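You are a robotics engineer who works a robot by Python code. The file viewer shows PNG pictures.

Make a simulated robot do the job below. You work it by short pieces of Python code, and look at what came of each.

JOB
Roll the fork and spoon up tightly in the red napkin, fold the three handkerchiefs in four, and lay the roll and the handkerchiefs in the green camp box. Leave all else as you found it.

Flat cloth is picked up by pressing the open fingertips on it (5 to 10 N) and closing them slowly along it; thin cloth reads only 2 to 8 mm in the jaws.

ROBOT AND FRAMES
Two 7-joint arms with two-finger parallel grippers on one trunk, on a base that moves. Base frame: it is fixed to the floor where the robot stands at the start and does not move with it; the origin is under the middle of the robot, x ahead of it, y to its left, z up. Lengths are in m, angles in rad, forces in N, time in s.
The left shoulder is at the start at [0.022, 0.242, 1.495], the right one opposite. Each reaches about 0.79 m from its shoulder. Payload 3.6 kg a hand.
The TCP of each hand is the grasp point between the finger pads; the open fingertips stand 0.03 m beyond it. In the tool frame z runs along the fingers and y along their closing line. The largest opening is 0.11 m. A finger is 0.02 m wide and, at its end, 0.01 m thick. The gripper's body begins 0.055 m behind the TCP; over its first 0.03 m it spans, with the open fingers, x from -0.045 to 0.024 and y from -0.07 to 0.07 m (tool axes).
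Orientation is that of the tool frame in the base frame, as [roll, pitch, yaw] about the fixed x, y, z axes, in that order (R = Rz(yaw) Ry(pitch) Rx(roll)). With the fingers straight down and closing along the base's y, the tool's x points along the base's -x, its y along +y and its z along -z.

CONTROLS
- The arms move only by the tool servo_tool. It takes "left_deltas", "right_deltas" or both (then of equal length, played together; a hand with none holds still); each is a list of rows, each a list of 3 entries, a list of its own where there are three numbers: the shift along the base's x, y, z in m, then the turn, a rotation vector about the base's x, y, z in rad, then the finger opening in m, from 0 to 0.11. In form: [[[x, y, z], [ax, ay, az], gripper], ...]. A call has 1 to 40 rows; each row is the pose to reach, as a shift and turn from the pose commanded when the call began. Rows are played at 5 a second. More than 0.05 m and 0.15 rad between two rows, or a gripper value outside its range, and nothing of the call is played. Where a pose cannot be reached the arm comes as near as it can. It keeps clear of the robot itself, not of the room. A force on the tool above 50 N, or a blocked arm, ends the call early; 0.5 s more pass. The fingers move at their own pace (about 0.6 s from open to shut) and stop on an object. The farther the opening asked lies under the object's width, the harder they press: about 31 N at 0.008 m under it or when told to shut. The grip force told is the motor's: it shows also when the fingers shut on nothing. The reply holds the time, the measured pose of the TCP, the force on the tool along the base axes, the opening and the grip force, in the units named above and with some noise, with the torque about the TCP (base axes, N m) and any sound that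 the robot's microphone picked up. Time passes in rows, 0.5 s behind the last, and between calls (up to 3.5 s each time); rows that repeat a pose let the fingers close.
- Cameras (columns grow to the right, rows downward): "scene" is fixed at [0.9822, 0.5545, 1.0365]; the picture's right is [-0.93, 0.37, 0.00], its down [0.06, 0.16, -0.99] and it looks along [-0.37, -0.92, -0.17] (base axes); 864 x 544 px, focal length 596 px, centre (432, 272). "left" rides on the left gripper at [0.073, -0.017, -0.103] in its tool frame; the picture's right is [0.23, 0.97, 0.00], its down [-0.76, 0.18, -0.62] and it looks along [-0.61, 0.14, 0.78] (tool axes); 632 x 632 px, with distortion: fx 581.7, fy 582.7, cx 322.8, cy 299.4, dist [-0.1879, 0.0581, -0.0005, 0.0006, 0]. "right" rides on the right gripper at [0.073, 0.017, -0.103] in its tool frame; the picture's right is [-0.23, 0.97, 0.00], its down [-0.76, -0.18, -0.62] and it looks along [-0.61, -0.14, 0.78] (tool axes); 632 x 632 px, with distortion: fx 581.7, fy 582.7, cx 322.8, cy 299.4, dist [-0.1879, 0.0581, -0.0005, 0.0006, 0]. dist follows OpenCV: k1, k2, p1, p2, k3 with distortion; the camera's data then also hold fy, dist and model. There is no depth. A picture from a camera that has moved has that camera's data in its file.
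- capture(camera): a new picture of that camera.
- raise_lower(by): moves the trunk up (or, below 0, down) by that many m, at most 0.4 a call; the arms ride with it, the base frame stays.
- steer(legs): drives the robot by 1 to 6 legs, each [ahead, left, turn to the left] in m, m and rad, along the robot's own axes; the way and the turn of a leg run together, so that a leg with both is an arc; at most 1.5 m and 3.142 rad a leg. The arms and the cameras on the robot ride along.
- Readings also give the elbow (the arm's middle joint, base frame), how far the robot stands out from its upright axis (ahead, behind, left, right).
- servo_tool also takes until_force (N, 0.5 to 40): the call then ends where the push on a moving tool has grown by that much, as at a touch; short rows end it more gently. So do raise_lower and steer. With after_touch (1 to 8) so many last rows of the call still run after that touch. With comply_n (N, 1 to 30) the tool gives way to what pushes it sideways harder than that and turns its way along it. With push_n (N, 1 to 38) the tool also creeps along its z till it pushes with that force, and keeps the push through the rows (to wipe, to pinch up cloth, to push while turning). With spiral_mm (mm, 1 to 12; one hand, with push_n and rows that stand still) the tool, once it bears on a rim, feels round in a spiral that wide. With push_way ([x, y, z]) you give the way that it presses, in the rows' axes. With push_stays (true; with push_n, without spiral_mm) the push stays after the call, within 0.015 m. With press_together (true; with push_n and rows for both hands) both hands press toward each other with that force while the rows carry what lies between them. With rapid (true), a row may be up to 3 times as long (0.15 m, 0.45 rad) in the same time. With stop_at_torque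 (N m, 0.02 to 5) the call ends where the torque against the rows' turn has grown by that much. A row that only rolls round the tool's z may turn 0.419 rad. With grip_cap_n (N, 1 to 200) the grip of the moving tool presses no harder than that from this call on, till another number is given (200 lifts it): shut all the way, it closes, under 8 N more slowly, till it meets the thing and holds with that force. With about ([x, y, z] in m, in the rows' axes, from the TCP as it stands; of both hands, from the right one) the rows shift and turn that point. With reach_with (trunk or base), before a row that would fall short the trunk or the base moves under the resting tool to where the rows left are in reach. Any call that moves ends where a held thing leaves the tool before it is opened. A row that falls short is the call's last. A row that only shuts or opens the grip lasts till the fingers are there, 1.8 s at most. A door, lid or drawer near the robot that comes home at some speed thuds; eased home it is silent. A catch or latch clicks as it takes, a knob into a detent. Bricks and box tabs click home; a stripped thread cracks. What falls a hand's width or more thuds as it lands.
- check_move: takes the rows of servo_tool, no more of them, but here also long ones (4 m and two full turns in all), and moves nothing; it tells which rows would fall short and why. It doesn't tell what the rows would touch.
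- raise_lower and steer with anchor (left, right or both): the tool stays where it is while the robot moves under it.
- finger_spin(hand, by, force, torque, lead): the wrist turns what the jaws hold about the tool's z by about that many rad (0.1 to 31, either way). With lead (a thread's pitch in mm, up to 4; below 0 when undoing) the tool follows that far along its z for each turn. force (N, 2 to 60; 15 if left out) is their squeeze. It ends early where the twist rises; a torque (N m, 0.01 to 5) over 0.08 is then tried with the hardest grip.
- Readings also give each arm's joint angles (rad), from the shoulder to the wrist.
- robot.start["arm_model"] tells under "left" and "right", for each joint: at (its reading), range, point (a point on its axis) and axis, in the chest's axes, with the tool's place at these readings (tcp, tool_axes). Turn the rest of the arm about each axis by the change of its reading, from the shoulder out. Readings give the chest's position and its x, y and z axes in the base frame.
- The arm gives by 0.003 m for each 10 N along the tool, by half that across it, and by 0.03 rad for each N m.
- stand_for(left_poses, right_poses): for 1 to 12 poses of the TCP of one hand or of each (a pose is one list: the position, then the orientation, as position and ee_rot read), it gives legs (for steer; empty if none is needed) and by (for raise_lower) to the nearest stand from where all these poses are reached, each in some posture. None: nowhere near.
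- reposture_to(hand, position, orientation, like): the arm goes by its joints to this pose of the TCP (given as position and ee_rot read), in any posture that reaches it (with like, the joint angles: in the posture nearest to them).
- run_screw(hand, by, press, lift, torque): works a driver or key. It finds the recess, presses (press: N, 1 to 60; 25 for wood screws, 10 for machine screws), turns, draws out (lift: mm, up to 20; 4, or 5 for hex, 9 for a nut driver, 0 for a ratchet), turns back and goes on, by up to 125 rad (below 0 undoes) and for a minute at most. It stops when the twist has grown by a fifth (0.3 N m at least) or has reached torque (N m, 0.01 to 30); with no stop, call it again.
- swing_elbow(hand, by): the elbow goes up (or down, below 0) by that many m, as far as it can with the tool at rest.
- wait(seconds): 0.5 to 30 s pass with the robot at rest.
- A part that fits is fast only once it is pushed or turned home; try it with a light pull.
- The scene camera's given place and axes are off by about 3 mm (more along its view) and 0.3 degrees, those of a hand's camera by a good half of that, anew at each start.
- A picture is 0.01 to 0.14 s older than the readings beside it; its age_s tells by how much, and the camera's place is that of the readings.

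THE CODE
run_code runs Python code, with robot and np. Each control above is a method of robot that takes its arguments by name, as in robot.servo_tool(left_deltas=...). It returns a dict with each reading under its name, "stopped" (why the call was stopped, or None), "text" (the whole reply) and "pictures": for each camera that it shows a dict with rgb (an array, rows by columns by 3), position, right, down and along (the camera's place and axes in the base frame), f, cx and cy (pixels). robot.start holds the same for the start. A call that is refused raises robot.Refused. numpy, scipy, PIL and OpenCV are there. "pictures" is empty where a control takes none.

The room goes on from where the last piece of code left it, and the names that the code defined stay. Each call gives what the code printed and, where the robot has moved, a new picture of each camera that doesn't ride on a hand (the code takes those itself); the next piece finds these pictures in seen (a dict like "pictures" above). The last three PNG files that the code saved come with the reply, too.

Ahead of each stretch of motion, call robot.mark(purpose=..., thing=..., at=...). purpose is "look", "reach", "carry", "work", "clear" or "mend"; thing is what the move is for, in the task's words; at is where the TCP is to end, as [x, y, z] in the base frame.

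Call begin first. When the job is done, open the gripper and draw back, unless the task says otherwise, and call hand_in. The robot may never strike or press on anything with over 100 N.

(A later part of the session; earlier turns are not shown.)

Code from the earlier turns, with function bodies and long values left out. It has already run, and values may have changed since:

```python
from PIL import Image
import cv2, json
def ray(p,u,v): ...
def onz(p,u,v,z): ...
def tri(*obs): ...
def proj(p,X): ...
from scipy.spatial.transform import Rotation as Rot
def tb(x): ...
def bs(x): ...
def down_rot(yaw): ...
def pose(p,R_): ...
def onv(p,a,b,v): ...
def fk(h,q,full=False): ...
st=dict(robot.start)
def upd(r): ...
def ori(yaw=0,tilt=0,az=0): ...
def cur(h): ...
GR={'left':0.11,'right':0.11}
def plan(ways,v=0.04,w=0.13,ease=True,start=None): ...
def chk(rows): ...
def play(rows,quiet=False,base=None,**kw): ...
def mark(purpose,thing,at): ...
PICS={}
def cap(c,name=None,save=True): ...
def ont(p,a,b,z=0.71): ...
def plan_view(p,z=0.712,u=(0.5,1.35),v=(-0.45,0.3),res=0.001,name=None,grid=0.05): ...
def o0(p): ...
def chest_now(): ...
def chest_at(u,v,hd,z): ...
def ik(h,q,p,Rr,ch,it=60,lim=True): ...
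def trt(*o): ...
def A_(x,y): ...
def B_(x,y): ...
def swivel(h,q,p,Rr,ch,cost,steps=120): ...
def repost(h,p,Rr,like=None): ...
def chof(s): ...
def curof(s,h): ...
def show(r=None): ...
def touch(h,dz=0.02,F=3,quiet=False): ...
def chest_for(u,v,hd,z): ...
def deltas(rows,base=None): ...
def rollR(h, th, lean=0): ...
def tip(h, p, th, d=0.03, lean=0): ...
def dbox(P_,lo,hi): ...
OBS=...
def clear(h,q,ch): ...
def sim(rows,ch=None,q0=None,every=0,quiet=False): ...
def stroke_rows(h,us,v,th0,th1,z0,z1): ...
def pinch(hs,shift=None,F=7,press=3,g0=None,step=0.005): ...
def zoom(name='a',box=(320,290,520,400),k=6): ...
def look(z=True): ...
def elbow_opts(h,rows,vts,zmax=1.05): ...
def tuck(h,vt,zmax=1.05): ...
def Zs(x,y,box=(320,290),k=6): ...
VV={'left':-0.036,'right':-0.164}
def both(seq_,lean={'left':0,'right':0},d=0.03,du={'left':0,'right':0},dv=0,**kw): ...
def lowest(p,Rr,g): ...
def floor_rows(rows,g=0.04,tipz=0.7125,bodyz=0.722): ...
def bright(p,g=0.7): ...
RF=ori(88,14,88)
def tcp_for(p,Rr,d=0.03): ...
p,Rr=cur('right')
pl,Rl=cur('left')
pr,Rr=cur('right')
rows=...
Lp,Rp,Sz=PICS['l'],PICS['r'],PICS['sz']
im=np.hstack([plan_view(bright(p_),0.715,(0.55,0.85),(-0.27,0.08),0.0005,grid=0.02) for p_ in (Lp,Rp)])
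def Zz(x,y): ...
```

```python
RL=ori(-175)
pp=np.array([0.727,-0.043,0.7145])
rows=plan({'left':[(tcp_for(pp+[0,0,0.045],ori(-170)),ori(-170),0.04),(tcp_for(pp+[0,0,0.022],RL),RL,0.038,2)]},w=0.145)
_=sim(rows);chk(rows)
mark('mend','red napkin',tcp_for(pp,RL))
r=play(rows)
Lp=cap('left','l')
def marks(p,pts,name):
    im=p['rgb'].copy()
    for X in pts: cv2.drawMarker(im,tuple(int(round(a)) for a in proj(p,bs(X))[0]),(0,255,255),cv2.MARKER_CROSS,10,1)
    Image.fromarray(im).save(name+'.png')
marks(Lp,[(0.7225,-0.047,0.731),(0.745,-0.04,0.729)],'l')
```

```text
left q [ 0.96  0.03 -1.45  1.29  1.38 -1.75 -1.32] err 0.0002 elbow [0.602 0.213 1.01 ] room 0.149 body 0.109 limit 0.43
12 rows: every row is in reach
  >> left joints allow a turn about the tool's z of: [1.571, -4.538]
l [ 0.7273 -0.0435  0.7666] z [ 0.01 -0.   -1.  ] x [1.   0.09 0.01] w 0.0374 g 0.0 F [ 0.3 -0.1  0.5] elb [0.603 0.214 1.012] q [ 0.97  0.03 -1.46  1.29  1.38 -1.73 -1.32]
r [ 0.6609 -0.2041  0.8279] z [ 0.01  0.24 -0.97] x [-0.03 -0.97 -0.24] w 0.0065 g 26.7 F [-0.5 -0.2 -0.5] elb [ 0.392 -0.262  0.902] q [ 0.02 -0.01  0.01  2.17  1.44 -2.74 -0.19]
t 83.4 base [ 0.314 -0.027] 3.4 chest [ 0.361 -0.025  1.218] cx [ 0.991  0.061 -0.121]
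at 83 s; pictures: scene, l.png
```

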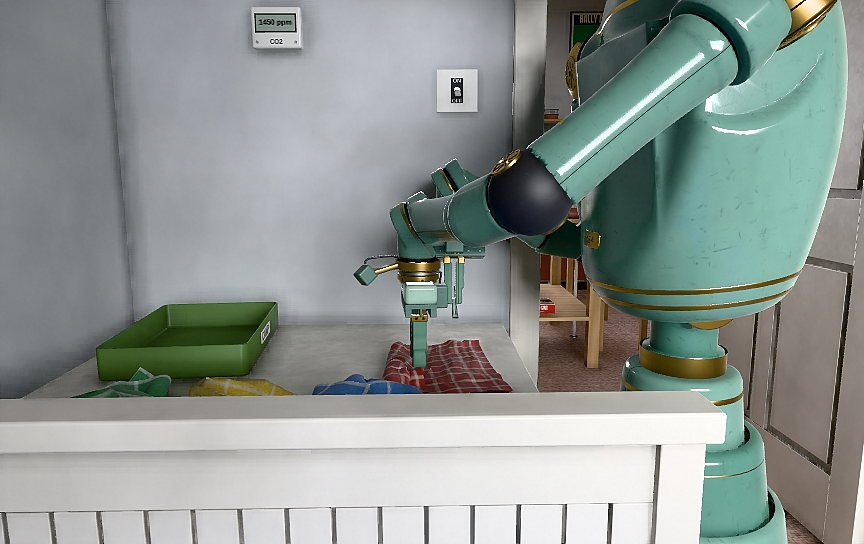

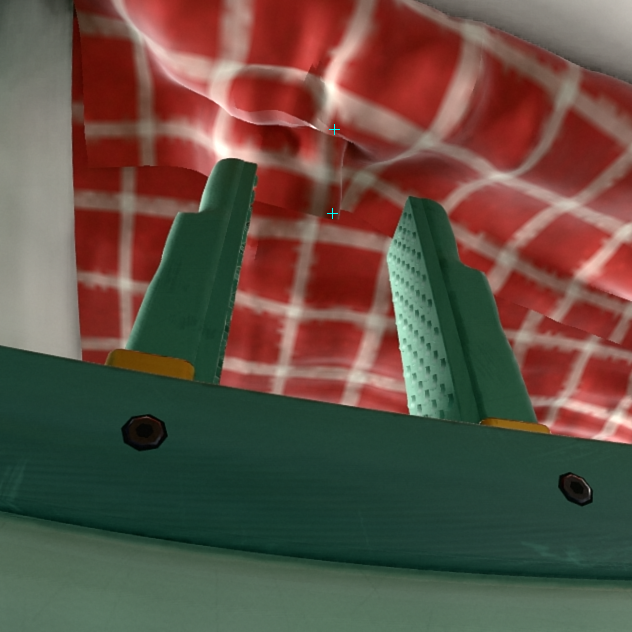

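```python
pp=np.array([0.728,-0.045,0.7145])
rows=plan({'left':[(tcp_for(pp,RL),RL,0.036,3),(None,None,0.02,1),(None,None,0.0,1),(None,None,0.0,1)]})
r=play(rows,grip_cap_n=200)
RL2=ori(-178,18,-70)
if st['left_width']>0.0003:
    rows=plan({'left':[(tcp_for([0.742,-0.045,0.755],RL),RL,0,3),(tcp_for([0.785,-0.045,0.776],ori(-177,9,-70)),ori(-177,9,-70),0,3),(tcp_for([0.825,-0.045,0.764],RL2),RL2,0,3)]})
    _=sim(rows)
    r=play(rows)
cap('left','l');cap('right','r');_=zoom(box=(320,280,540,400),k=5)
```

```text
>> left joints allow a turn about the tool's z of: [1.571, -4.538]
l [ 0.7276 -0.0451  0.7438] z [-0. -0. -1.] x [ 1.    0.08 -0.  ] w 0.002 g 13.8 F [0.3 0.1 0. ] elb [0.598 0.203 1.006] q [ 0.94  0.   -1.47  1.2   1.34 -1.66 -1.39]
r [ 0.6609 -0.2041  0.8279] z [ 0.01  0.24 -0.97] x [-0.03 -0.97 -0.24] w 0.0065 g 26.8 F [-0.5 -0.2 -0.6] elb [ 0.392 -0.262  0.902] q [ 0.02 -0.01  0.01  2.17  1.44 -2.74 -0.19]
t 90.7 base [ 0.314 -0.027] 3.4 chest [ 0.361 -0.025  1.218] cx [ 0.991  0.061 -0.121]
left q [ 1.    0.09 -1.27  1.14  1.35 -1.38 -1.82] err 0.0002 elbow [0.612 0.232 1.022] room 0.151 body 0.107 limit 0.42
  >> left joints allow a turn about the tool's z of: [1.222, -5.061]
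l [ 0.8223 -0.0355  0.7933] z [ 0.11 -0.29 -0.95] x [0.99 0.06 0.1 ] w 0.002 g 13.8 F [ 0.  -0.1  0. ] elb [0.612 0.233 1.023] q [ 1.    0.09 -1.27  1.15  1.34 -1.38 -1.81]
r [ 0.661  -0.204   0.8279] z [ 0.01  0.24 -0.97] x [-0.03 -0.97 -0.24] w 0.0065 g 26.2 F [-0.4 -0.1 -0.5] elb [ 0.392 -0.262  0.902] q [ 0.02 -0.01  0.01  2.17  1.44 -2.74 -0.19]
t 93.0 base [ 0.314 -0.027] 3.4 chest [ 0.361 -0.025  1.218] cx [ 0.991  0.061 -0.121]
at 93 s; pictures: scene, l.png, r.png, a.png
```

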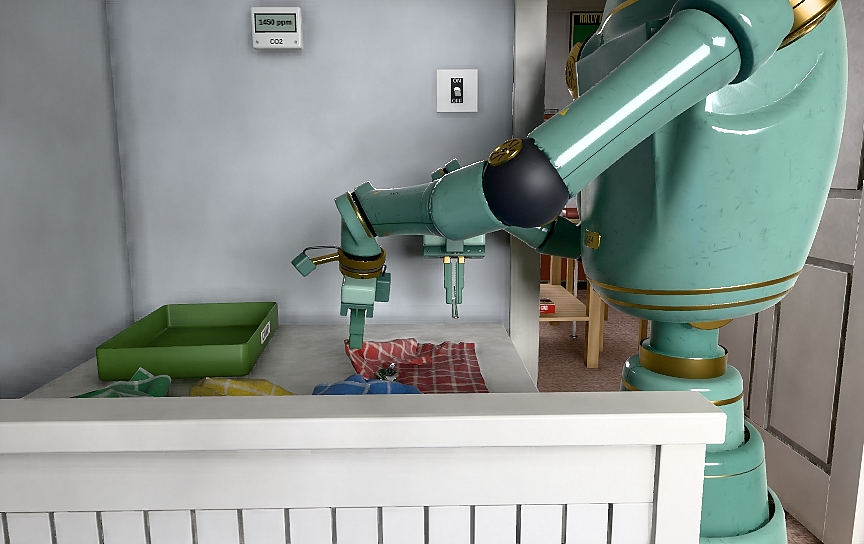

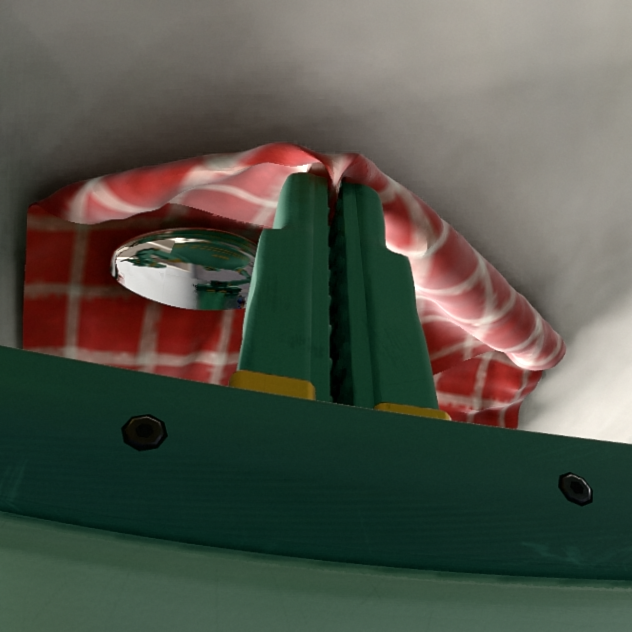

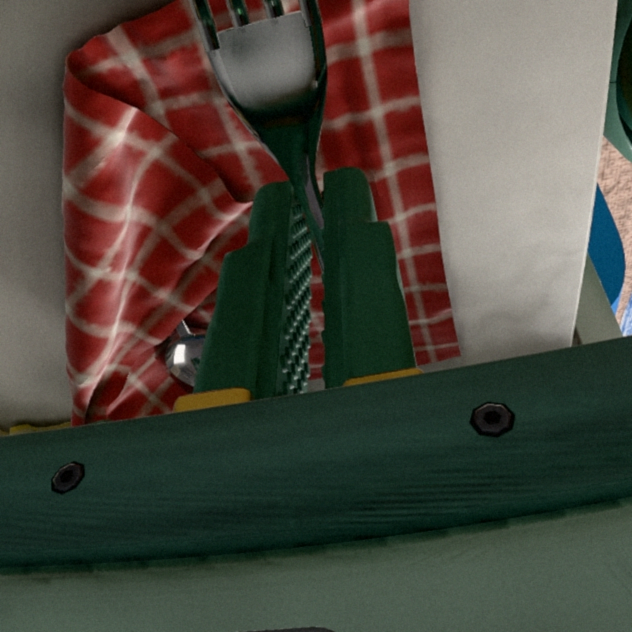

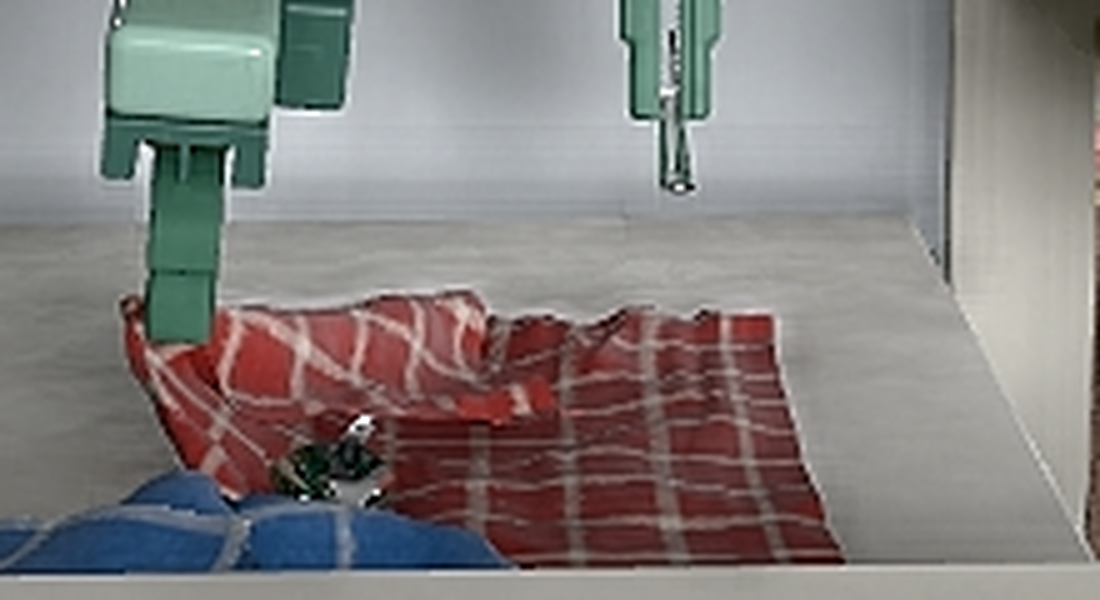

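```python
Lp,Rp,Sz=PICS['l'],PICS['r'],PICS['sz']
im=np.hstack([plan_view(bright(p_),0.715,(0.58,0.88),(-0.27,0.08),0.0005,grid=0.02) for p_ in (Lp,Rp)])
Image.fromarray(im).save('b.png')
print('corner',trt((Rp,250,203),Zz(552,392)),'bowl',ont(Lp,112,268,0.723),ont(Lp,190,228,0.723),ont(Lp,205,310,0.723),'neck',trt((Rp,184,322),Zz(366,420)))
Image.fromarray(bright(Rp,0.6)['rgb']).crop((40,0,480,440)).resize((1100,1100),Image.LANCZOS).save('a.png')
```

```text
corner (array([ 0.7077, -0.1329,  0.7149]), [0.0011, 0.0011]) bowl [0.7767 0.0056 0.723 ] [ 0.7936 -0.0184  0.723 ] [ 0.7608 -0.0283  0.723 ] neck (array([ 0.7687, -0.0717,  0.7253]), [0.0, 0.0])
at 93 s; pictures: b.png, a.png
```

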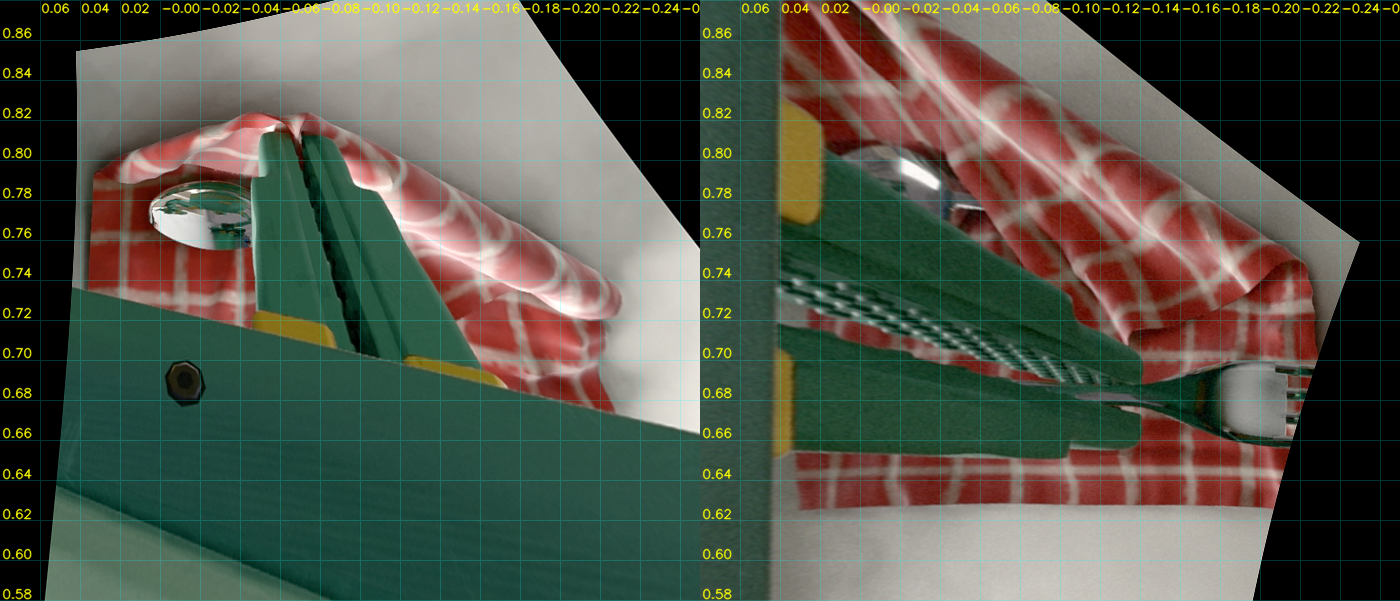

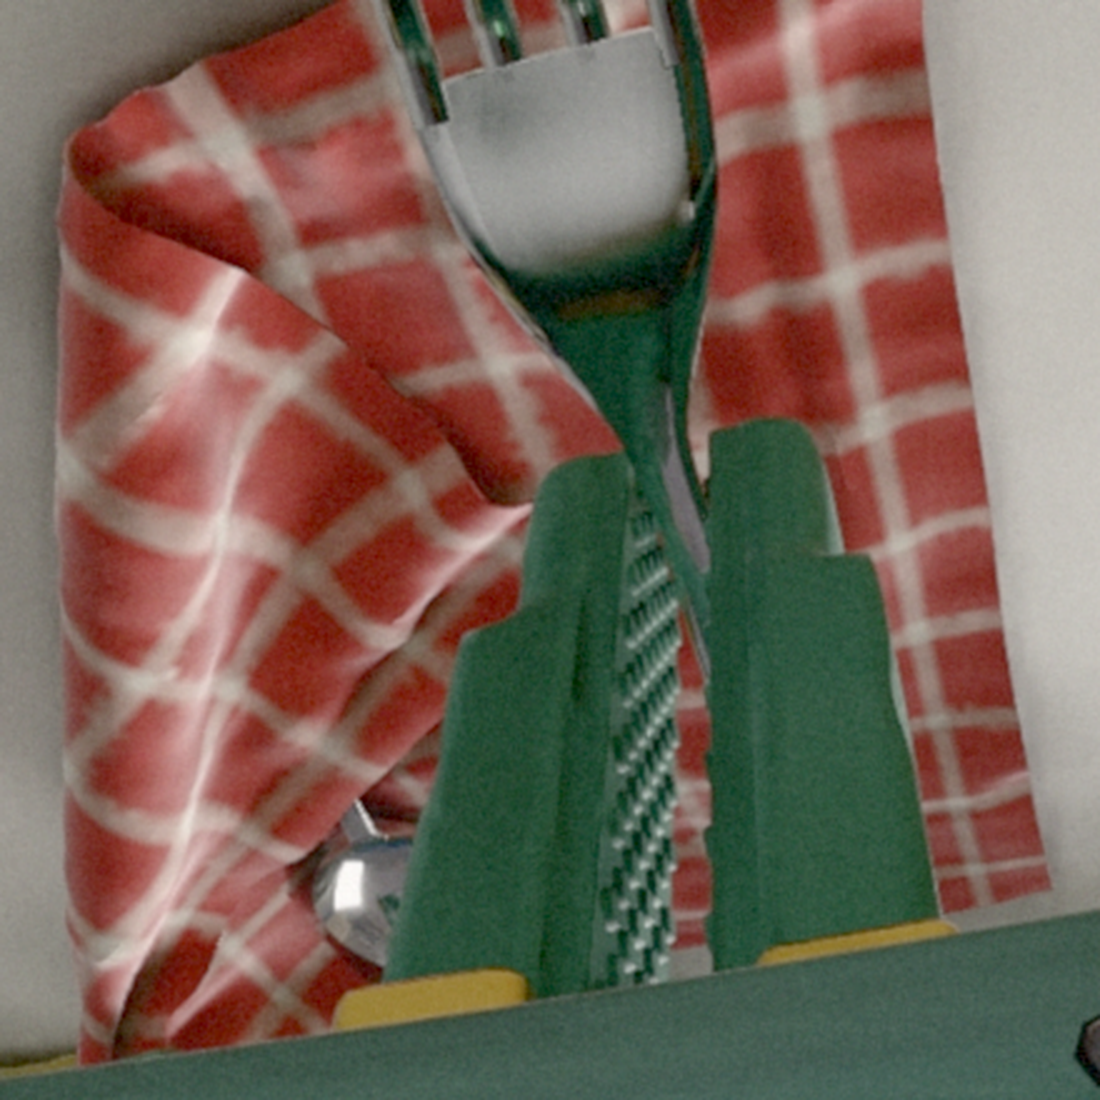

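```python
def curve_tri(p1,pts1,p2,poly2,zr=(0.705,0.78)):
    poly2=np.array(poly2,float);t=np.linspace(0,1,30)[:,None]
    dense=np.vstack([a+(b-a)*t for a,b in zip(poly2[:-1],poly2[1:])]);out=[]
    for a in pts1:
        zs=np.arange(*zr,0.0005);X=np.array([onz(p1,*a,z) for z in zs]);px=proj(p2,X)
        d=np.linalg.norm(px[:,None]-dense[None],axis=2).min(1);i=d.argmin();out.append((tb(X[i]),round(d[i],1)))
    return out
Image.fromarray(Sz['rgb']).crop((340,330,440,390)).resize((1400,840),Image.LANCZOS).save('a.png')
poly=[Zs(x,y,(320,280),5) for x,y in [(225,398),(290,417),(350,413),(400,414),(460,422),(505,422),(552,410)]]
for o in curve_tri(Rp,[(40+x/2.5,y/2.5) for x,y in [(290,868),(345,810),(400,760),(442,718)]],Sz,poly): print(o)
pr,Rr=cur('right');print('fork end seen',onv(*Zz(678,187),-0.102),'tip centre',(pr+0.03*Rr.as_matrix()[:,2]).round(4))
```

```text
(array([ 0.791, -0.061,  0.73 ]), np.float64(0.2))
(array([ 0.771, -0.073,  0.727]), np.float64(0.2))
(array([ 0.755, -0.081,  0.723]), np.float64(0.1))
(array([ 0.743, -0.088,  0.72 ]), np.float64(0.2))
fork end seen [ 0.665 -0.102  0.795] tip centre [ 0.6613 -0.1969  0.7988]
at 93 s; pictures: a.png
```

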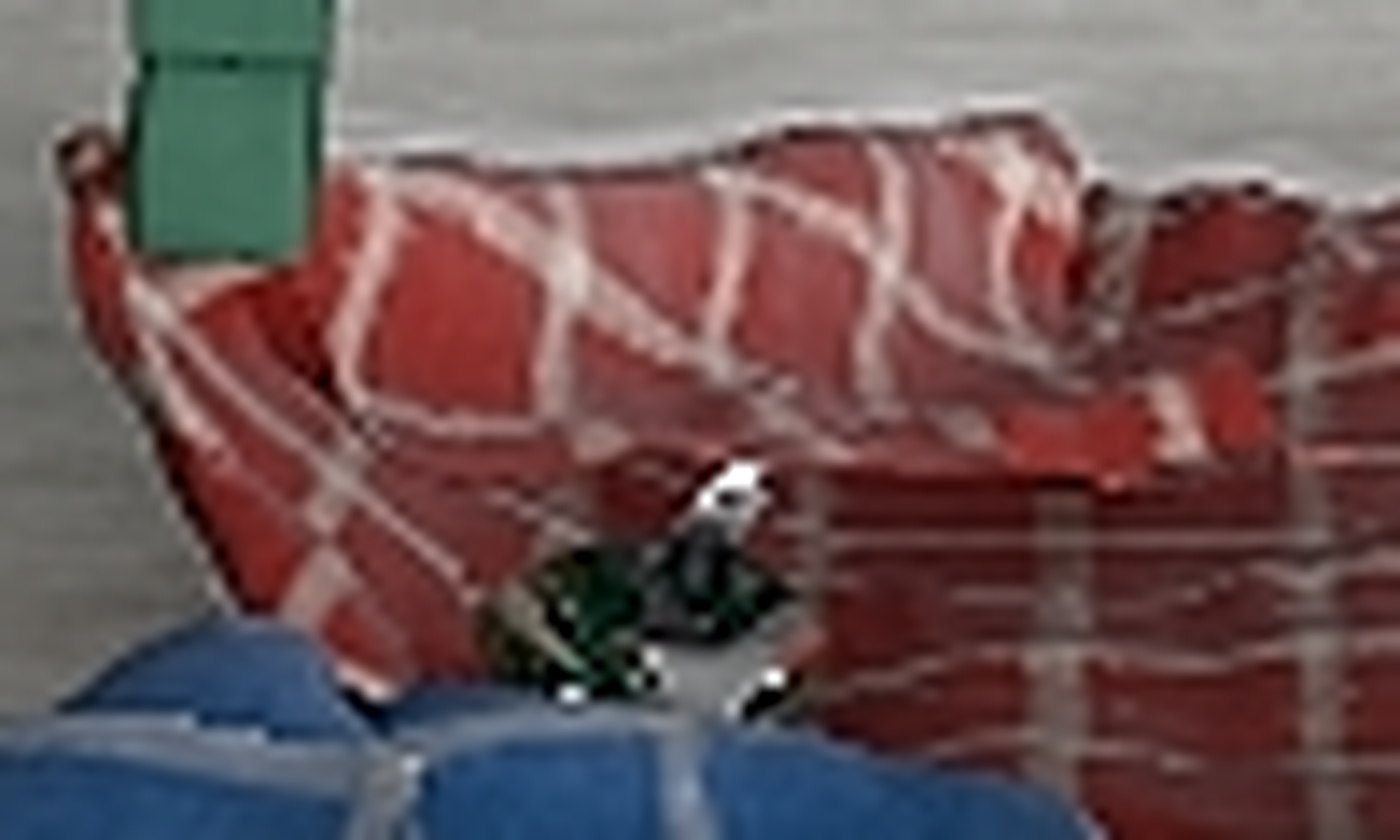

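```python
def hand_boxes(h,g):
    cy=-0.017 if h=='left' else 0.017
    return [([-0.026,-0.073,-0.108],[0.026,0.073,-0.055]),([-0.047,-0.022,-0.108],[-0.02,0.022,-0.058]),([-0.037,-0.037,-0.23],[0.037,0.037,-0.108]),
            ([0.055,cy-0.022,-0.135],[0.102,cy+0.022,-0.09]),([-0.01,-g/2-0.016,-0.055],[0.01,g/2+0.016,0.005]),([-0.01,-g/2-0.01,0.005],[0.01,g/2+0.01,0.03])]
def hand_pts(h,p,Rr,g):
    out=[]
    for lo,hi in hand_boxes(h,g):
        ax=[np.linspace(a,b,max(2,int((b-a)/0.015)+1)) for a,b in zip(lo,hi)];out.append(np.stack(np.meshgrid(*ax),-1).reshape(-1,3))
    return np.vstack(out)@Rr.as_matrix().T+p
def hh(a,b):
    P_=(hand_pts('right',*b)-a[0])@a[1].as_matrix()
    return min(dbox(P_,*bx).min() for bx in hand_boxes('left',a[2]))
def hands_ok(rows):
    n=len(next(iter(rows.values())));out=[];low=9;wall=9
    for i in range(n):
        ps={h:(rows[h][i] if h in rows else (*cur(h),GR[h])) for h in('left','right')}
        out.append(hh(ps['left'],ps['right']))
        for h in rows:
            W=hand_pts(h,*ps[h]);zt=(W-ps[h][0])@ps[h][1].as_matrix()[:,2];low=min(low,W[zt<-0.05,2].min());wall=min(wall,min(dbox(W,*OBS[k]).min() for k in(0,1,2,4)))
    print('hands gap %.3f (row %d), lowest body z %.3f, room %.3f'%(min(out),int(np.argmin(out)),low,wall));return min(out)
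# fork in the right tool frame
MF=RF.as_matrix();dv=np.array([np.cos(np.radians(88)),np.sin(np.radians(88)),0]);du_=np.array([dv[1],-dv[0],0])
def FK(s,z,w=0): return MF.T@(dv*s+du_*w+[0,0,z])+[0,0,0.03]
KT=FK(-0.092,0.012);FPTS=np.array([FK(-0.092,0.012,w) for w in(-.011,.011)]+[FK(-0.07,0.0,w) for w in(-.012,.012)]+[FK(-0.05,-0.004,w) for w in(-.013,.013)]+[FK(0.095,-0.004)])
def fpose(K,psi,al,th,zmin):
    Rr=Rot.from_euler('z',np.radians(psi-90))*Rot.from_rotvec([np.radians(al),0,0])*Rot.from_rotvec([0,-np.radians(th),0])*ori(90,14,90)
    p=np.array([K[0],K[1],0.72])-Rr.apply(KT);W=Rr.apply(FPTS)+p;fz=lowest(p,Rr,0.007)[0]
    p=p+[0,0,zmin-min(W[:,2].min(),fz)];return p,Rr
way=[((0.735,-0.075),100,18,25,0.76),((0.748,-0.073),103,29,28,0.735),((0.749,-0.074),103,29,28,0.7122),((0.751,-0.108),100,28,28,0.7122),((0.746,-0.148),92,14,20,0.7125),((0.739,-0.188),86,0,6,0.7125)]
for w_ in way:
    p,Rr=fpose(*w_);print(p.round(3),(Rr.apply(FPTS)+p)[[0,1,6]].round(3).tolist(),round(hh((*cur('left'),0.002),(p,Rr,0.007)),3))
rows=plan({'right':[(*fpose(*w_),0,2) for w_ in way]},v=0.03);_=sim(rows);hands_ok(rows);chk(rows)
```

```text
[ 0.715 -0.002  0.809] [[0.725, -0.075, 0.764], [0.745, -0.075, 0.773], [0.71, 0.106, 0.812]] 0.003
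[ 0.725 -0.01   0.794] [[0.738, -0.073, 0.735], [0.758, -0.073, 0.744], [0.717, 0.095, 0.818]] 0.0
[ 0.726 -0.011  0.771] [[0.739, -0.074, 0.712], [0.759, -0.074, 0.721], [0.718, 0.094, 0.795]] 0.0
[ 0.731 -0.043  0.77 ] [[0.741, -0.107, 0.712], [0.761, -0.109, 0.721], [0.729, 0.062, 0.792]] 0.02
[ 0.737 -0.07   0.758] [[0.736, -0.147, 0.718], [0.756, -0.149, 0.726], [0.745, 0.037, 0.753]] 0.014
[ 0.743 -0.103  0.747] [[0.728, -0.187, 0.729], [0.75, -0.189, 0.731], [0.754, -0.002, 0.714]] 0.017
right q [ 0.21 -0.02 -0.29  1.66  0.79 -1.89 -0.54] err 0.0000 elbow [ 0.449 -0.247  0.908] room 0.063 body 0.018 limit 0.30
hands gap 0.000 (row 9), lowest body z 0.745, room 0.119
21 rows: every row is in reach
at 93 s; pictures: scene
```

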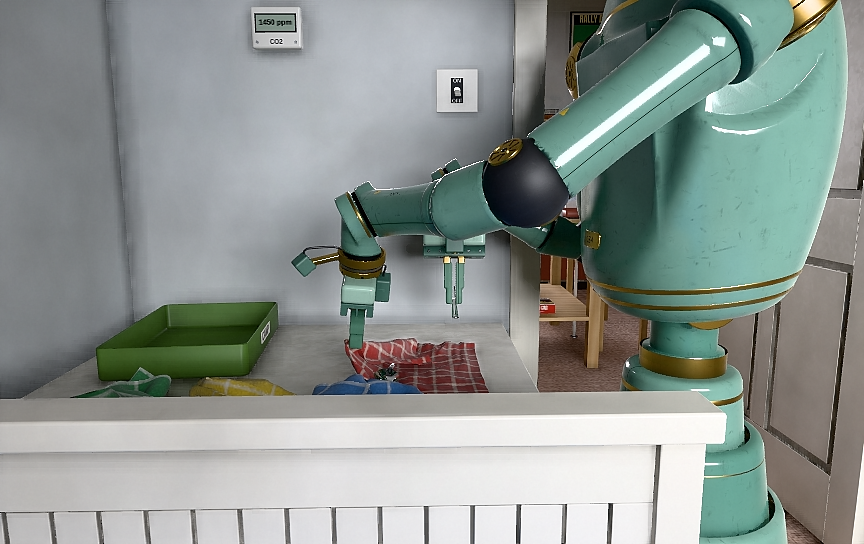

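```python
RL3=ori(-178,32,-100);pL3=tcp_for([0.827,-0.045,0.764],RL3)
way=[((0.725,-0.085),102,20,30,0.755),((0.747,-0.076),105,29,34,0.728),((0.749,-0.076),105,29,34,0.7122),((0.751,-0.108),101,28,32,0.7122),((0.746,-0.148),92,14,22,0.7125),((0.739,-0.188),86,0,8,0.7125)]
for w_ in way:
    p,Rr=fpose(*w_);print(p.round(3),(Rr.apply(FPTS)+p)[[0,1,6]].round(3).tolist(),round(hh((pL3,RL3,0.002),(p,Rr,0.007)),3))
rows=plan({'right':[(*fpose(*w_),0,2) for w_ in way],'left':[(pL3,RL3,0)]*len(way)},v=0.03);_=sim(rows);g=hands_ok(rows);chk(rows)
```

```text
[ 0.701 -0.014  0.806] [[0.715, -0.085, 0.758], [0.735, -0.085, 0.768], [0.695, 0.093, 0.814]] 0.058
[ 0.72  -0.014  0.787] [[0.737, -0.075, 0.728], [0.757, -0.077, 0.739], [0.712, 0.091, 0.812]] 0.043
[ 0.722 -0.014  0.771] [[0.739, -0.075, 0.712], [0.759, -0.077, 0.723], [0.714, 0.091, 0.797]] 0.039
[ 0.729 -0.043  0.77 ] [[0.741, -0.107, 0.712], [0.761, -0.109, 0.722], [0.727, 0.062, 0.793]] 0.053
[ 0.737 -0.07   0.758] [[0.736, -0.147, 0.718], [0.756, -0.149, 0.726], [0.746, 0.037, 0.753]] 0.048
[ 0.743 -0.103  0.747] [[0.728, -0.187, 0.729], [0.75, -0.189, 0.732], [0.754, -0.002, 0.714]] 0.048
right q [ 0.18 -0.04 -0.27  1.68  0.73 -1.85 -0.59] err 0.0001 elbow [ 0.441 -0.241  0.907] room 0.066 body 0.019 limit 0.32
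left q [ 0.98  0.05 -1.09  0.87  1.7  -1.39 -2.22] err 0.0000 elbow [0.612 0.223 1.022] room 0.155 body 0.118 limit 0.45
hands gap 0.039 (row 11), lowest body z 0.739, room 0.116
20 rows: every row is in reach
at 93 s; pictures: scene
```

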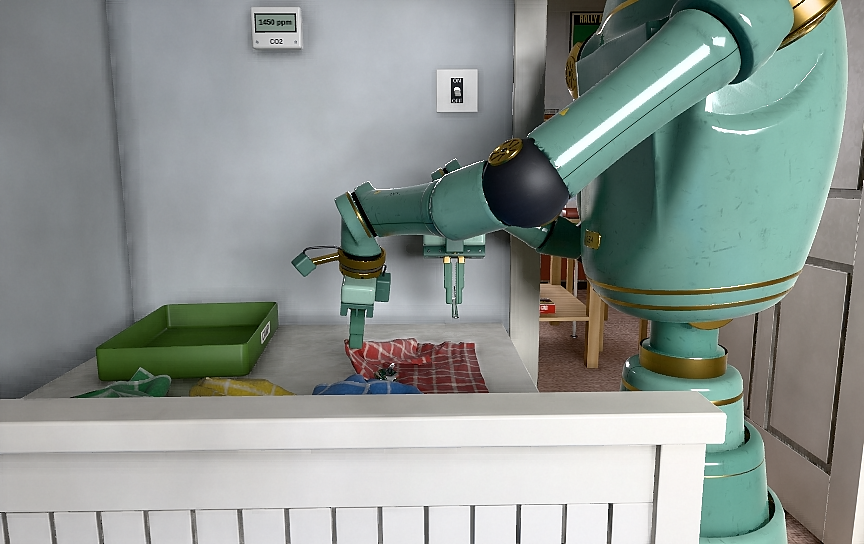

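```python
way=[((0.725,-0.085),102,20,24,0.755),((0.746,-0.074),105,29,26,0.728),((0.748,-0.074),105,29,26,0.7128)]
rows=plan({'right':[(*fpose(*w_),0,2) for w_ in way],'left':[(pL3,RL3,0)]*len(way)},v=0.03);_=sim(rows)
if hands_ok(rows)>0.015:
    mark('mend','fork',rows['right'][-1][0]);r=play(rows)
cap('left','l');cap('right','r');_=zoom(box=(340,300,480,400),k=8)
```

```text
right q [ 0.07 -0.01 -0.31  1.69  1.06 -1.31 -1.18] err 0.0002 elbow [ 0.406 -0.253  0.903] room 0.089 body 0.017 limit 0.30
left q [ 0.98  0.05 -1.09  0.87  1.7  -1.39 -2.22] err 0.0000 elbow [0.612 0.223 1.022] room 0.155 body 0.118 limit 0.45
hands gap 0.024 (row 11), lowest body z 0.747, room 0.116
  >> left joints allow a turn about the tool's z of: [0.698, -5.236]
  >> right joints allow a turn about the tool's z of: [0.349, -4.887]
l [ 0.8294 -0.0299  0.7887] z [-0.1  -0.52 -0.85] x [ 0.99 -0.   -0.11] w 0.002 g 13.9 F [ 0.5 -0.  -0.1] elb [0.611 0.222 1.021] q [ 0.98  0.05 -1.08  0.86  1.7  -1.39 -2.22]
r [ 0.7233 -0.0118  0.7714] z [ 0.25  0.72 -0.65] x [ 0.29 -0.69 -0.66] w 0.0065 g 27.1 F [-0.1  0.2  0.4] elb [ 0.41  -0.261  0.903] q [ 0.08  0.02 -0.34  1.69  1.06 -1.29 -1.16]
t 96.1 base [ 0.314 -0.027] 3.4 chest [ 0.361 -0.025  1.218] cx [ 0.991  0.061 -0.121]
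at 96 s; pictures: scene, l.png, r.png, a.png
```

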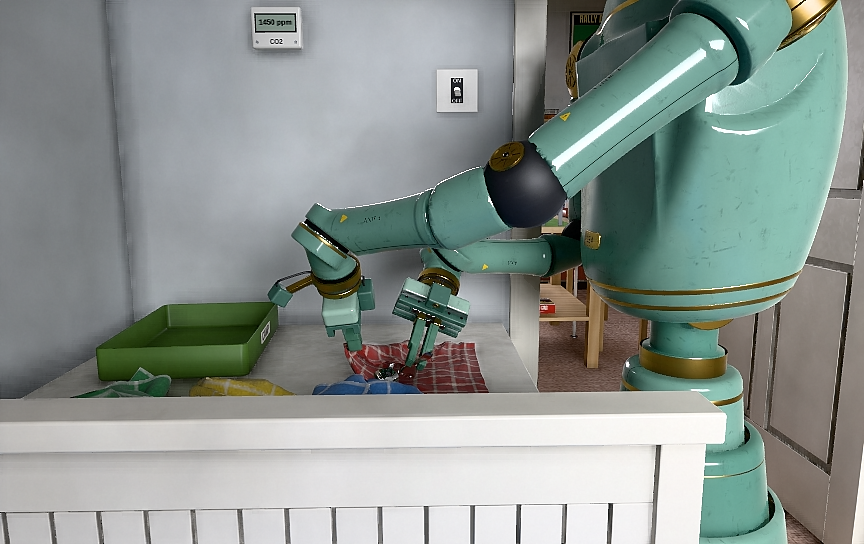

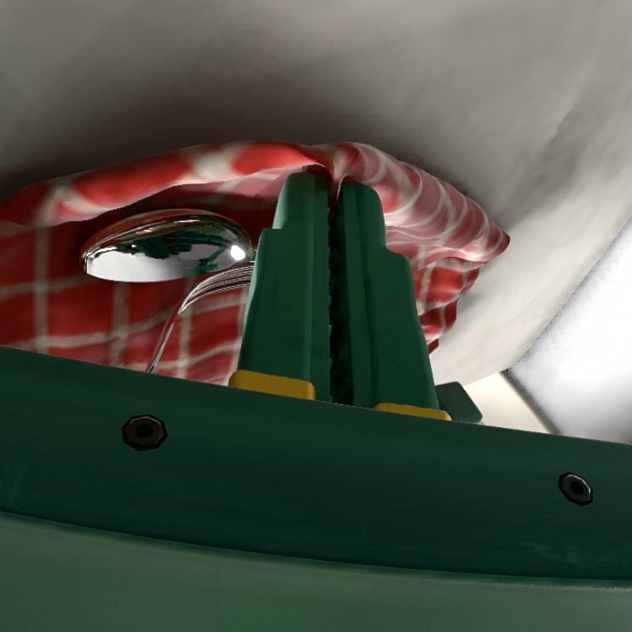

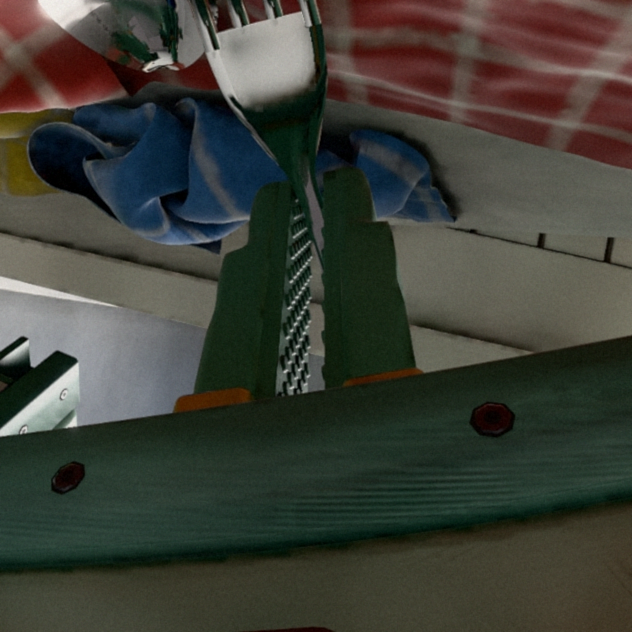

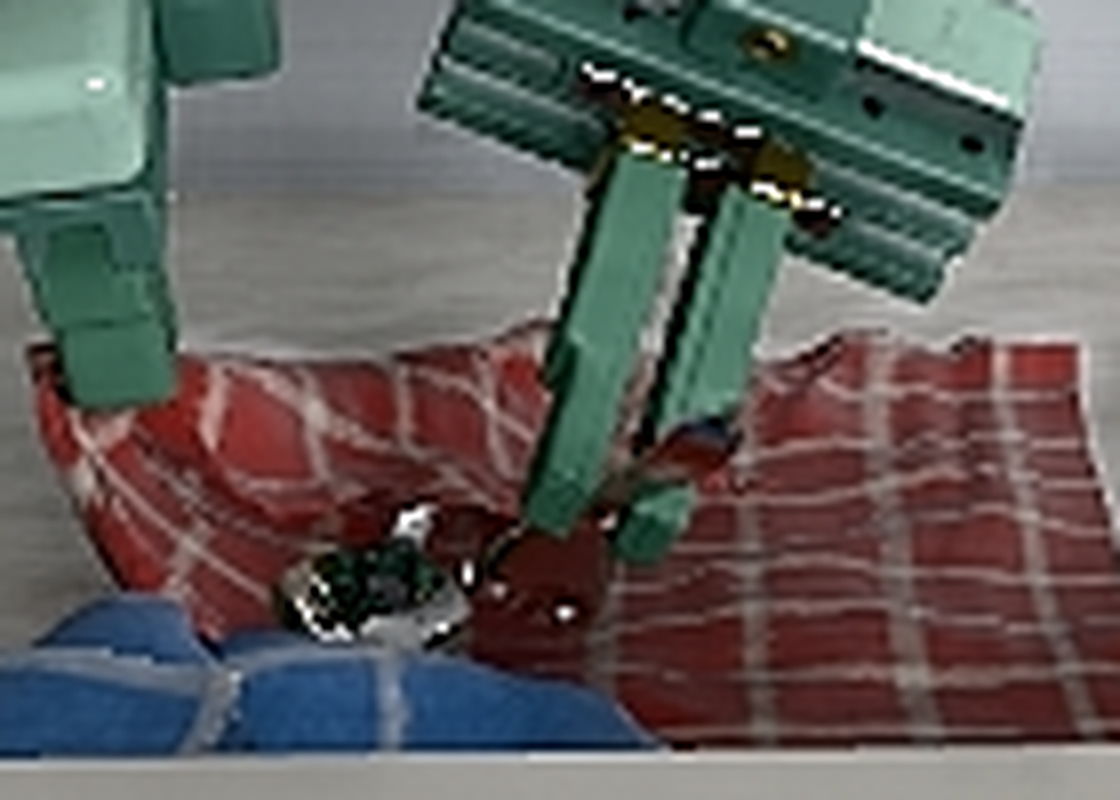

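```python
way=[((0.751,-0.108),101,28,25,0.7120),((0.746,-0.148),92,14,18,0.7125),((0.740,-0.186),86,0,6,0.7125)]
rows=plan({'right':[(*fpose(*w_),0,4) for w_ in way]},v=0.03);_=sim(rows)
if hands_ok(rows)>0.015:
    mark('mend','fork',rows['right'][-1][0]);r=play(rows)
cap('left','l');cap('right','r');_=zoom(box=(340,300,480,400),k=8)
```

```text
right q [ 0.21 -0.05 -0.27  1.65  0.77 -1.89 -0.56] err 0.0001 elbow [ 0.449 -0.24   0.908] room 0.069 body 0.046 limit 0.36
hands gap 0.029 (row 0), lowest body z 0.748, room 0.184
  >> right joints allow a turn about the tool's z of: [0.175, -2.967]
l [ 0.8297 -0.03    0.7889] z [-0.1  -0.52 -0.85] x [ 0.99 -0.   -0.11] w 0.002 g 13.8 F [ 0.  -0.1  0.2] elb [0.611 0.221 1.022] q [ 0.98  0.05 -1.08  0.86  1.7  -1.39 -2.22]
r [ 0.744  -0.101   0.7466] z [ 0.12  0.23 -0.97] x [-0.05 -0.97 -0.24] w 0.0065 g 26.3 F [-0.4  0.1 -0.4] elb [ 0.447 -0.241  0.908] q [ 0.21 -0.04 -0.27  1.66  0.77 -1.89 -0.56]
t 98.9 base [ 0.314 -0.027] 3.4 chest [ 0.361 -0.025  1.218] cx [ 0.991  0.061 -0.122]
at 99 s; pictures: scene, l.png, r.png, a.png
```

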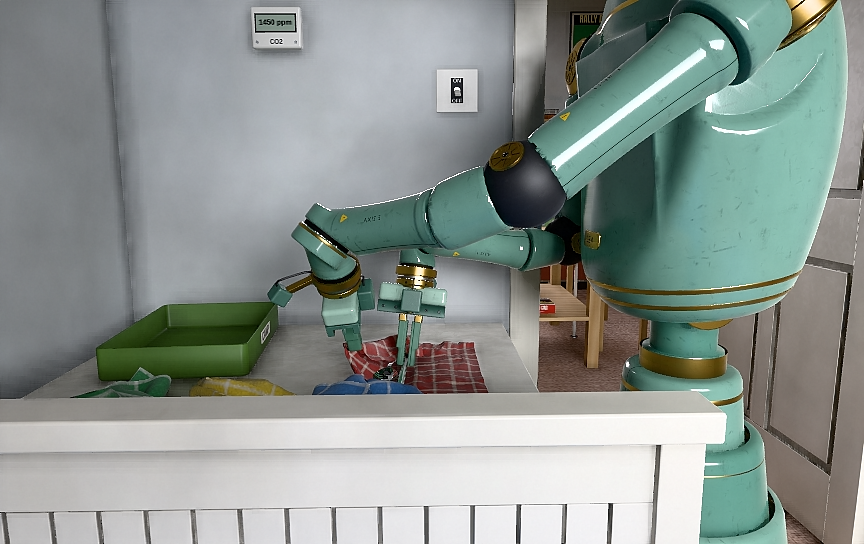

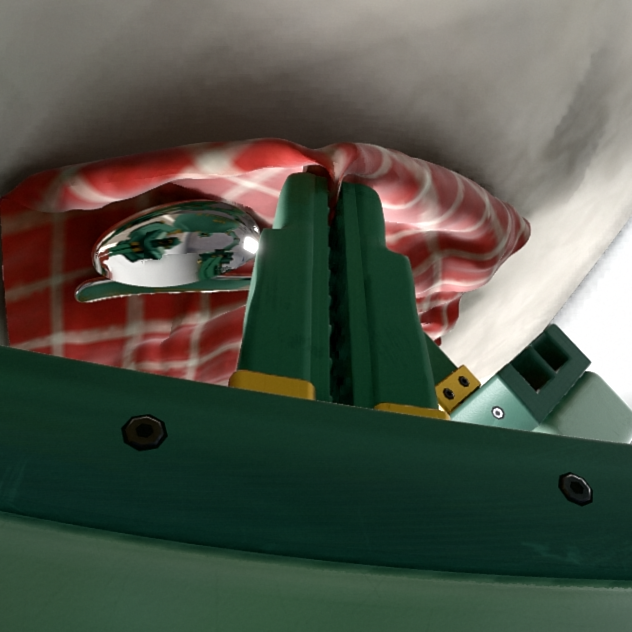

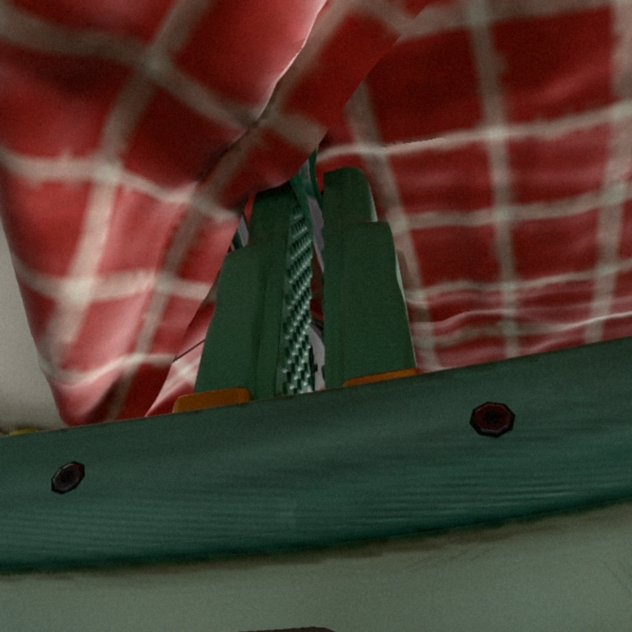

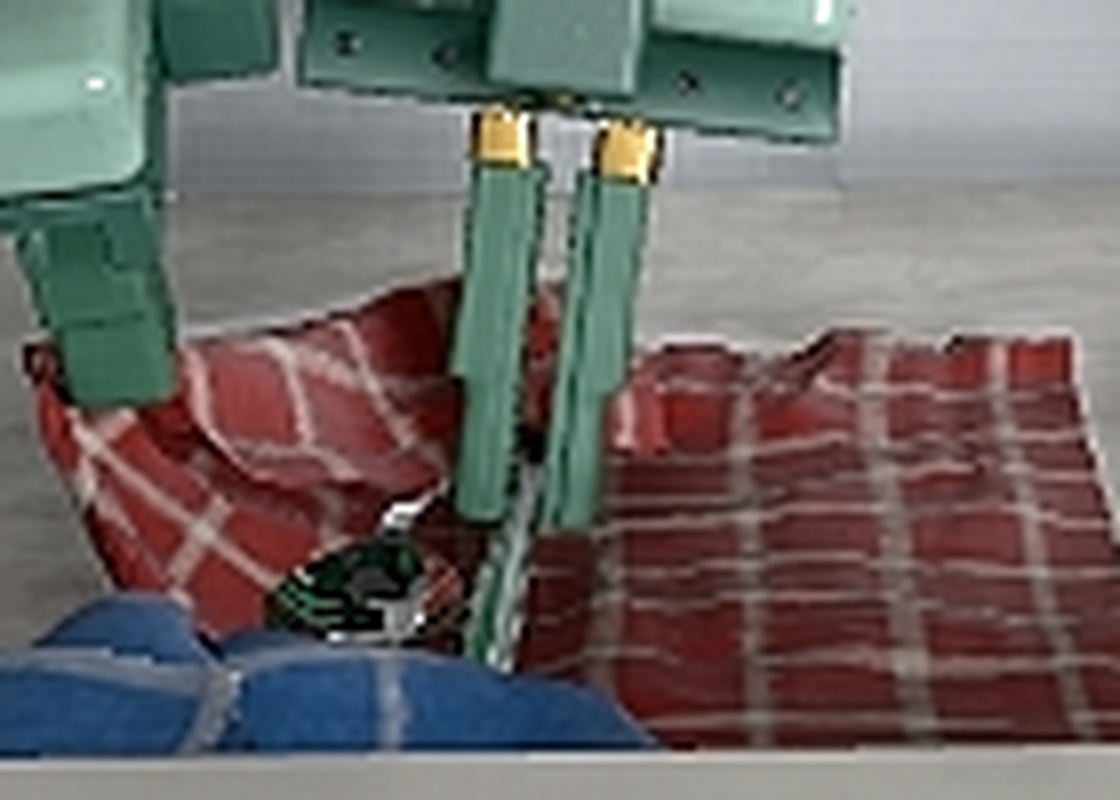

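```python
pr,Rr=cur('right');pl,Rl=cur('left')
RLm=ori(-177,12,-90);RLe=ori(-178,0,0)
rows=plan({'right':[(pr-[0,0,0.0015],None,0,1),(None,None,0.012,1),(None,None,0.017,1),(pr+[-0.002,0.004,0.028],None,0.019,2),(tcp_for([0.69,-0.13,0.775],rollR('right',4,8)),rollR('right',4,8),0.03,3),(tcp_for([0.665,-0.17,0.785],rollR('right',3,8)),rollR('right',3,8),0.03,3),(None,None,0.03,2),(None,None,0.03,3)],
           'left':[(None,None,0),(None,None,0),(None,None,0),(None,None,0),(tcp_for([0.80,-0.046,0.772],ori(-177,22,-95)),ori(-177,22,-95),0),(tcp_for([0.765,-0.048,0.762],RLm),RLm,0),(tcp_for([0.742,-0.049,0.738],ori(-178,5,-90)),ori(-178,5,-90),0),(tcp_for([0.737,-0.049,0.716],RLe),RLe,0)]})
_=sim(rows)
if hands_ok(rows)>0.01 and min(sim.info[h][1] for h in VV)>0.015:
    mark('work','red napkin',rows['left'][-1][0]);r=play(rows)
cap('left','l');cap('right','r');_=zoom(box=(340,300,500,400),k=7)
```

```text
right q [-0.01 -0.12 -0.09  2.14  1.01 -2.54 -0.43] err 0.0002 elbow [ 0.382 -0.224  0.905] room 0.090 body 0.014 limit 0.28
left q [ 0.96 -0.02 -1.47  1.15  1.35 -1.65 -1.47] err 0.0000 elbow [0.602 0.196 1.01 ] room 0.151 body 0.100 limit 0.38
hands gap 0.031 (row 5), lowest body z 0.784, room 0.122
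  >> left joints allow a turn about the tool's z of: [1.571, -4.712]
  >> right joints allow a turn about the tool's z of: [0.175, -3.142]
l [ 0.7366 -0.0483  0.7463] z [ 0.  0. -1.] x [1.   0.03 0.  ] w 0.002 g 13.5 F [ 0.2 -0.   0.1] elb [0.601 0.197 1.01 ] q [ 0.96 -0.02 -1.47  1.16  1.35 -1.65 -1.46]
r [ 0.6639 -0.174   0.8146] z [ 0.05  0.14 -0.99] x [ 0.01 -0.99 -0.14] w 0.0303 g 0.2 F [-0.2 -0.1  0.1] elb [ 0.388 -0.258  0.903] q [ 0.01 -0.01 -0.16  2.14  1.11 -2.52 -0.31]
t 102.7 base [ 0.314 -0.027] 3.4 chest [ 0.361 -0.025  1.218] cx [ 0.991  0.061 -0.121]
at 103 s; pictures: scene, l.png, r.png, a.png
```

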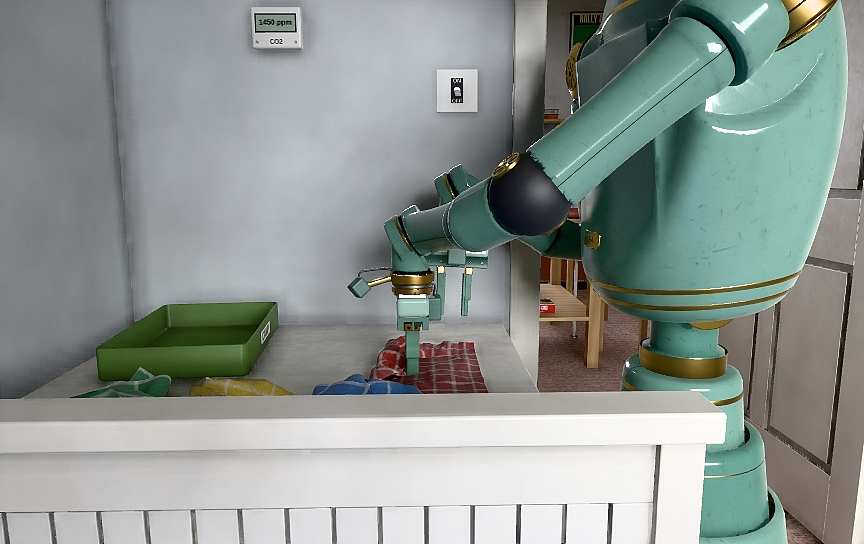

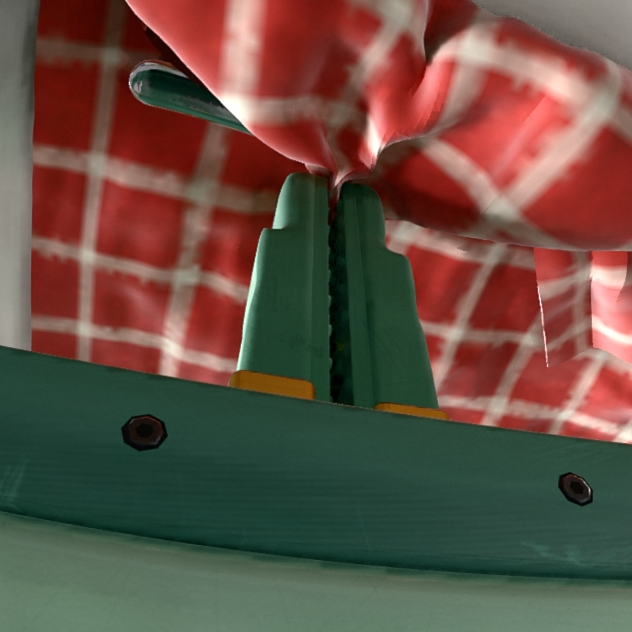

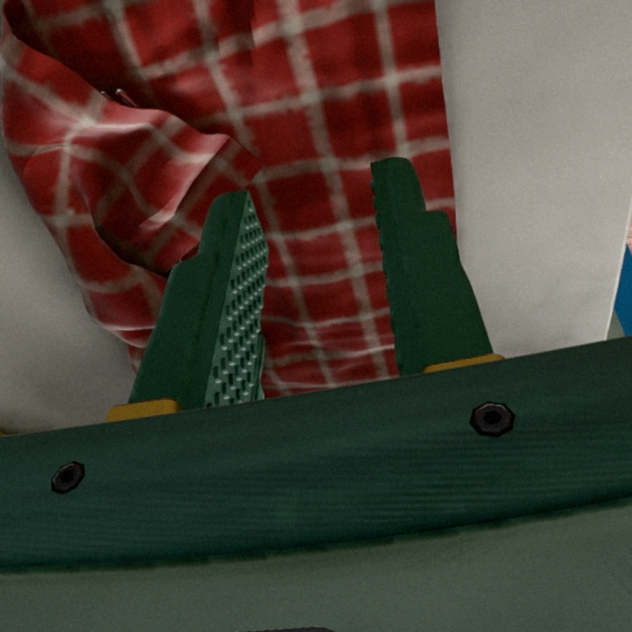

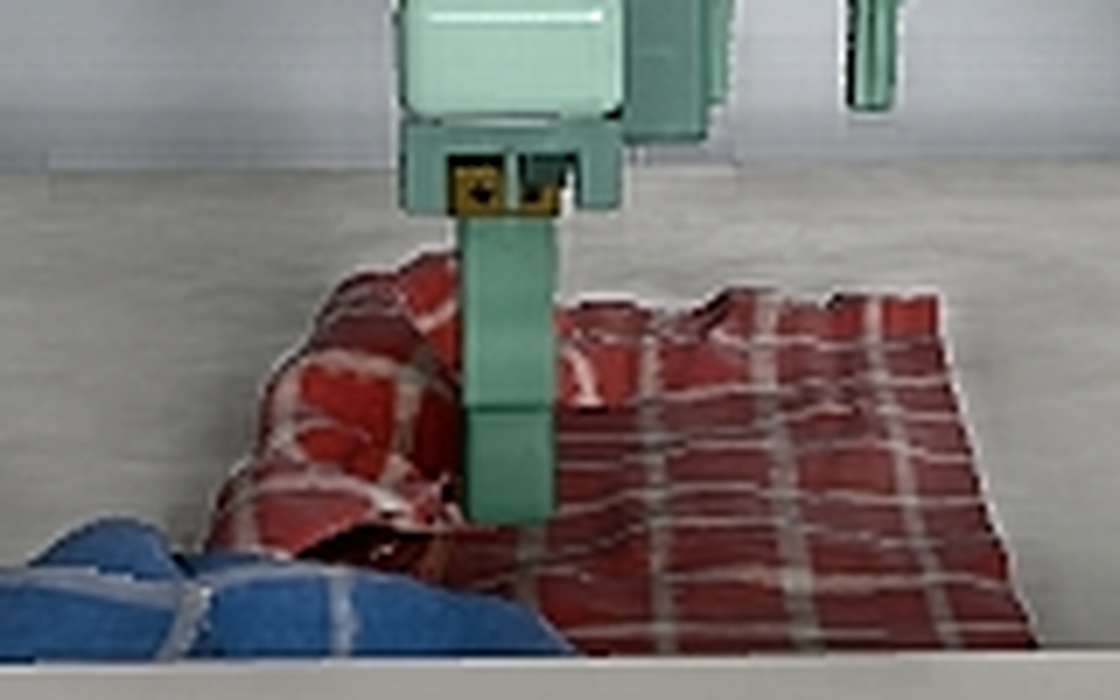

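```python
Lp,Rp,Sz=PICS['l'],PICS['r'],PICS['sz']
im=np.hstack([plan_view(bright(p_),0.715,(0.60,0.86),(-0.27,0.08),0.0005,grid=0.02) for p_ in (Lp,Rp)])
Image.fromarray(im).save('b.png')
Image.fromarray(bright(Rp,0.6)['rgb']).crop((0,0,360,400)).resize((1080,1200),Image.LANCZOS).save('a.png')
def Zz(x,y): return (Sz,*Zs(x,y,(340,300),7))
print('corner',trt((Lp,547,366),Zz(606,405)),'ridge',trt((Lp,592,345),(Rp,226,134)))
```

```text
corner (array([ 0.7098, -0.1261,  0.7221]), [0.0054, 0.0054]) ridge (array([ 0.7081, -0.1534,  0.7091]), [0.0032, 0.0032])
at 103 s; pictures: b.png, a.png
```

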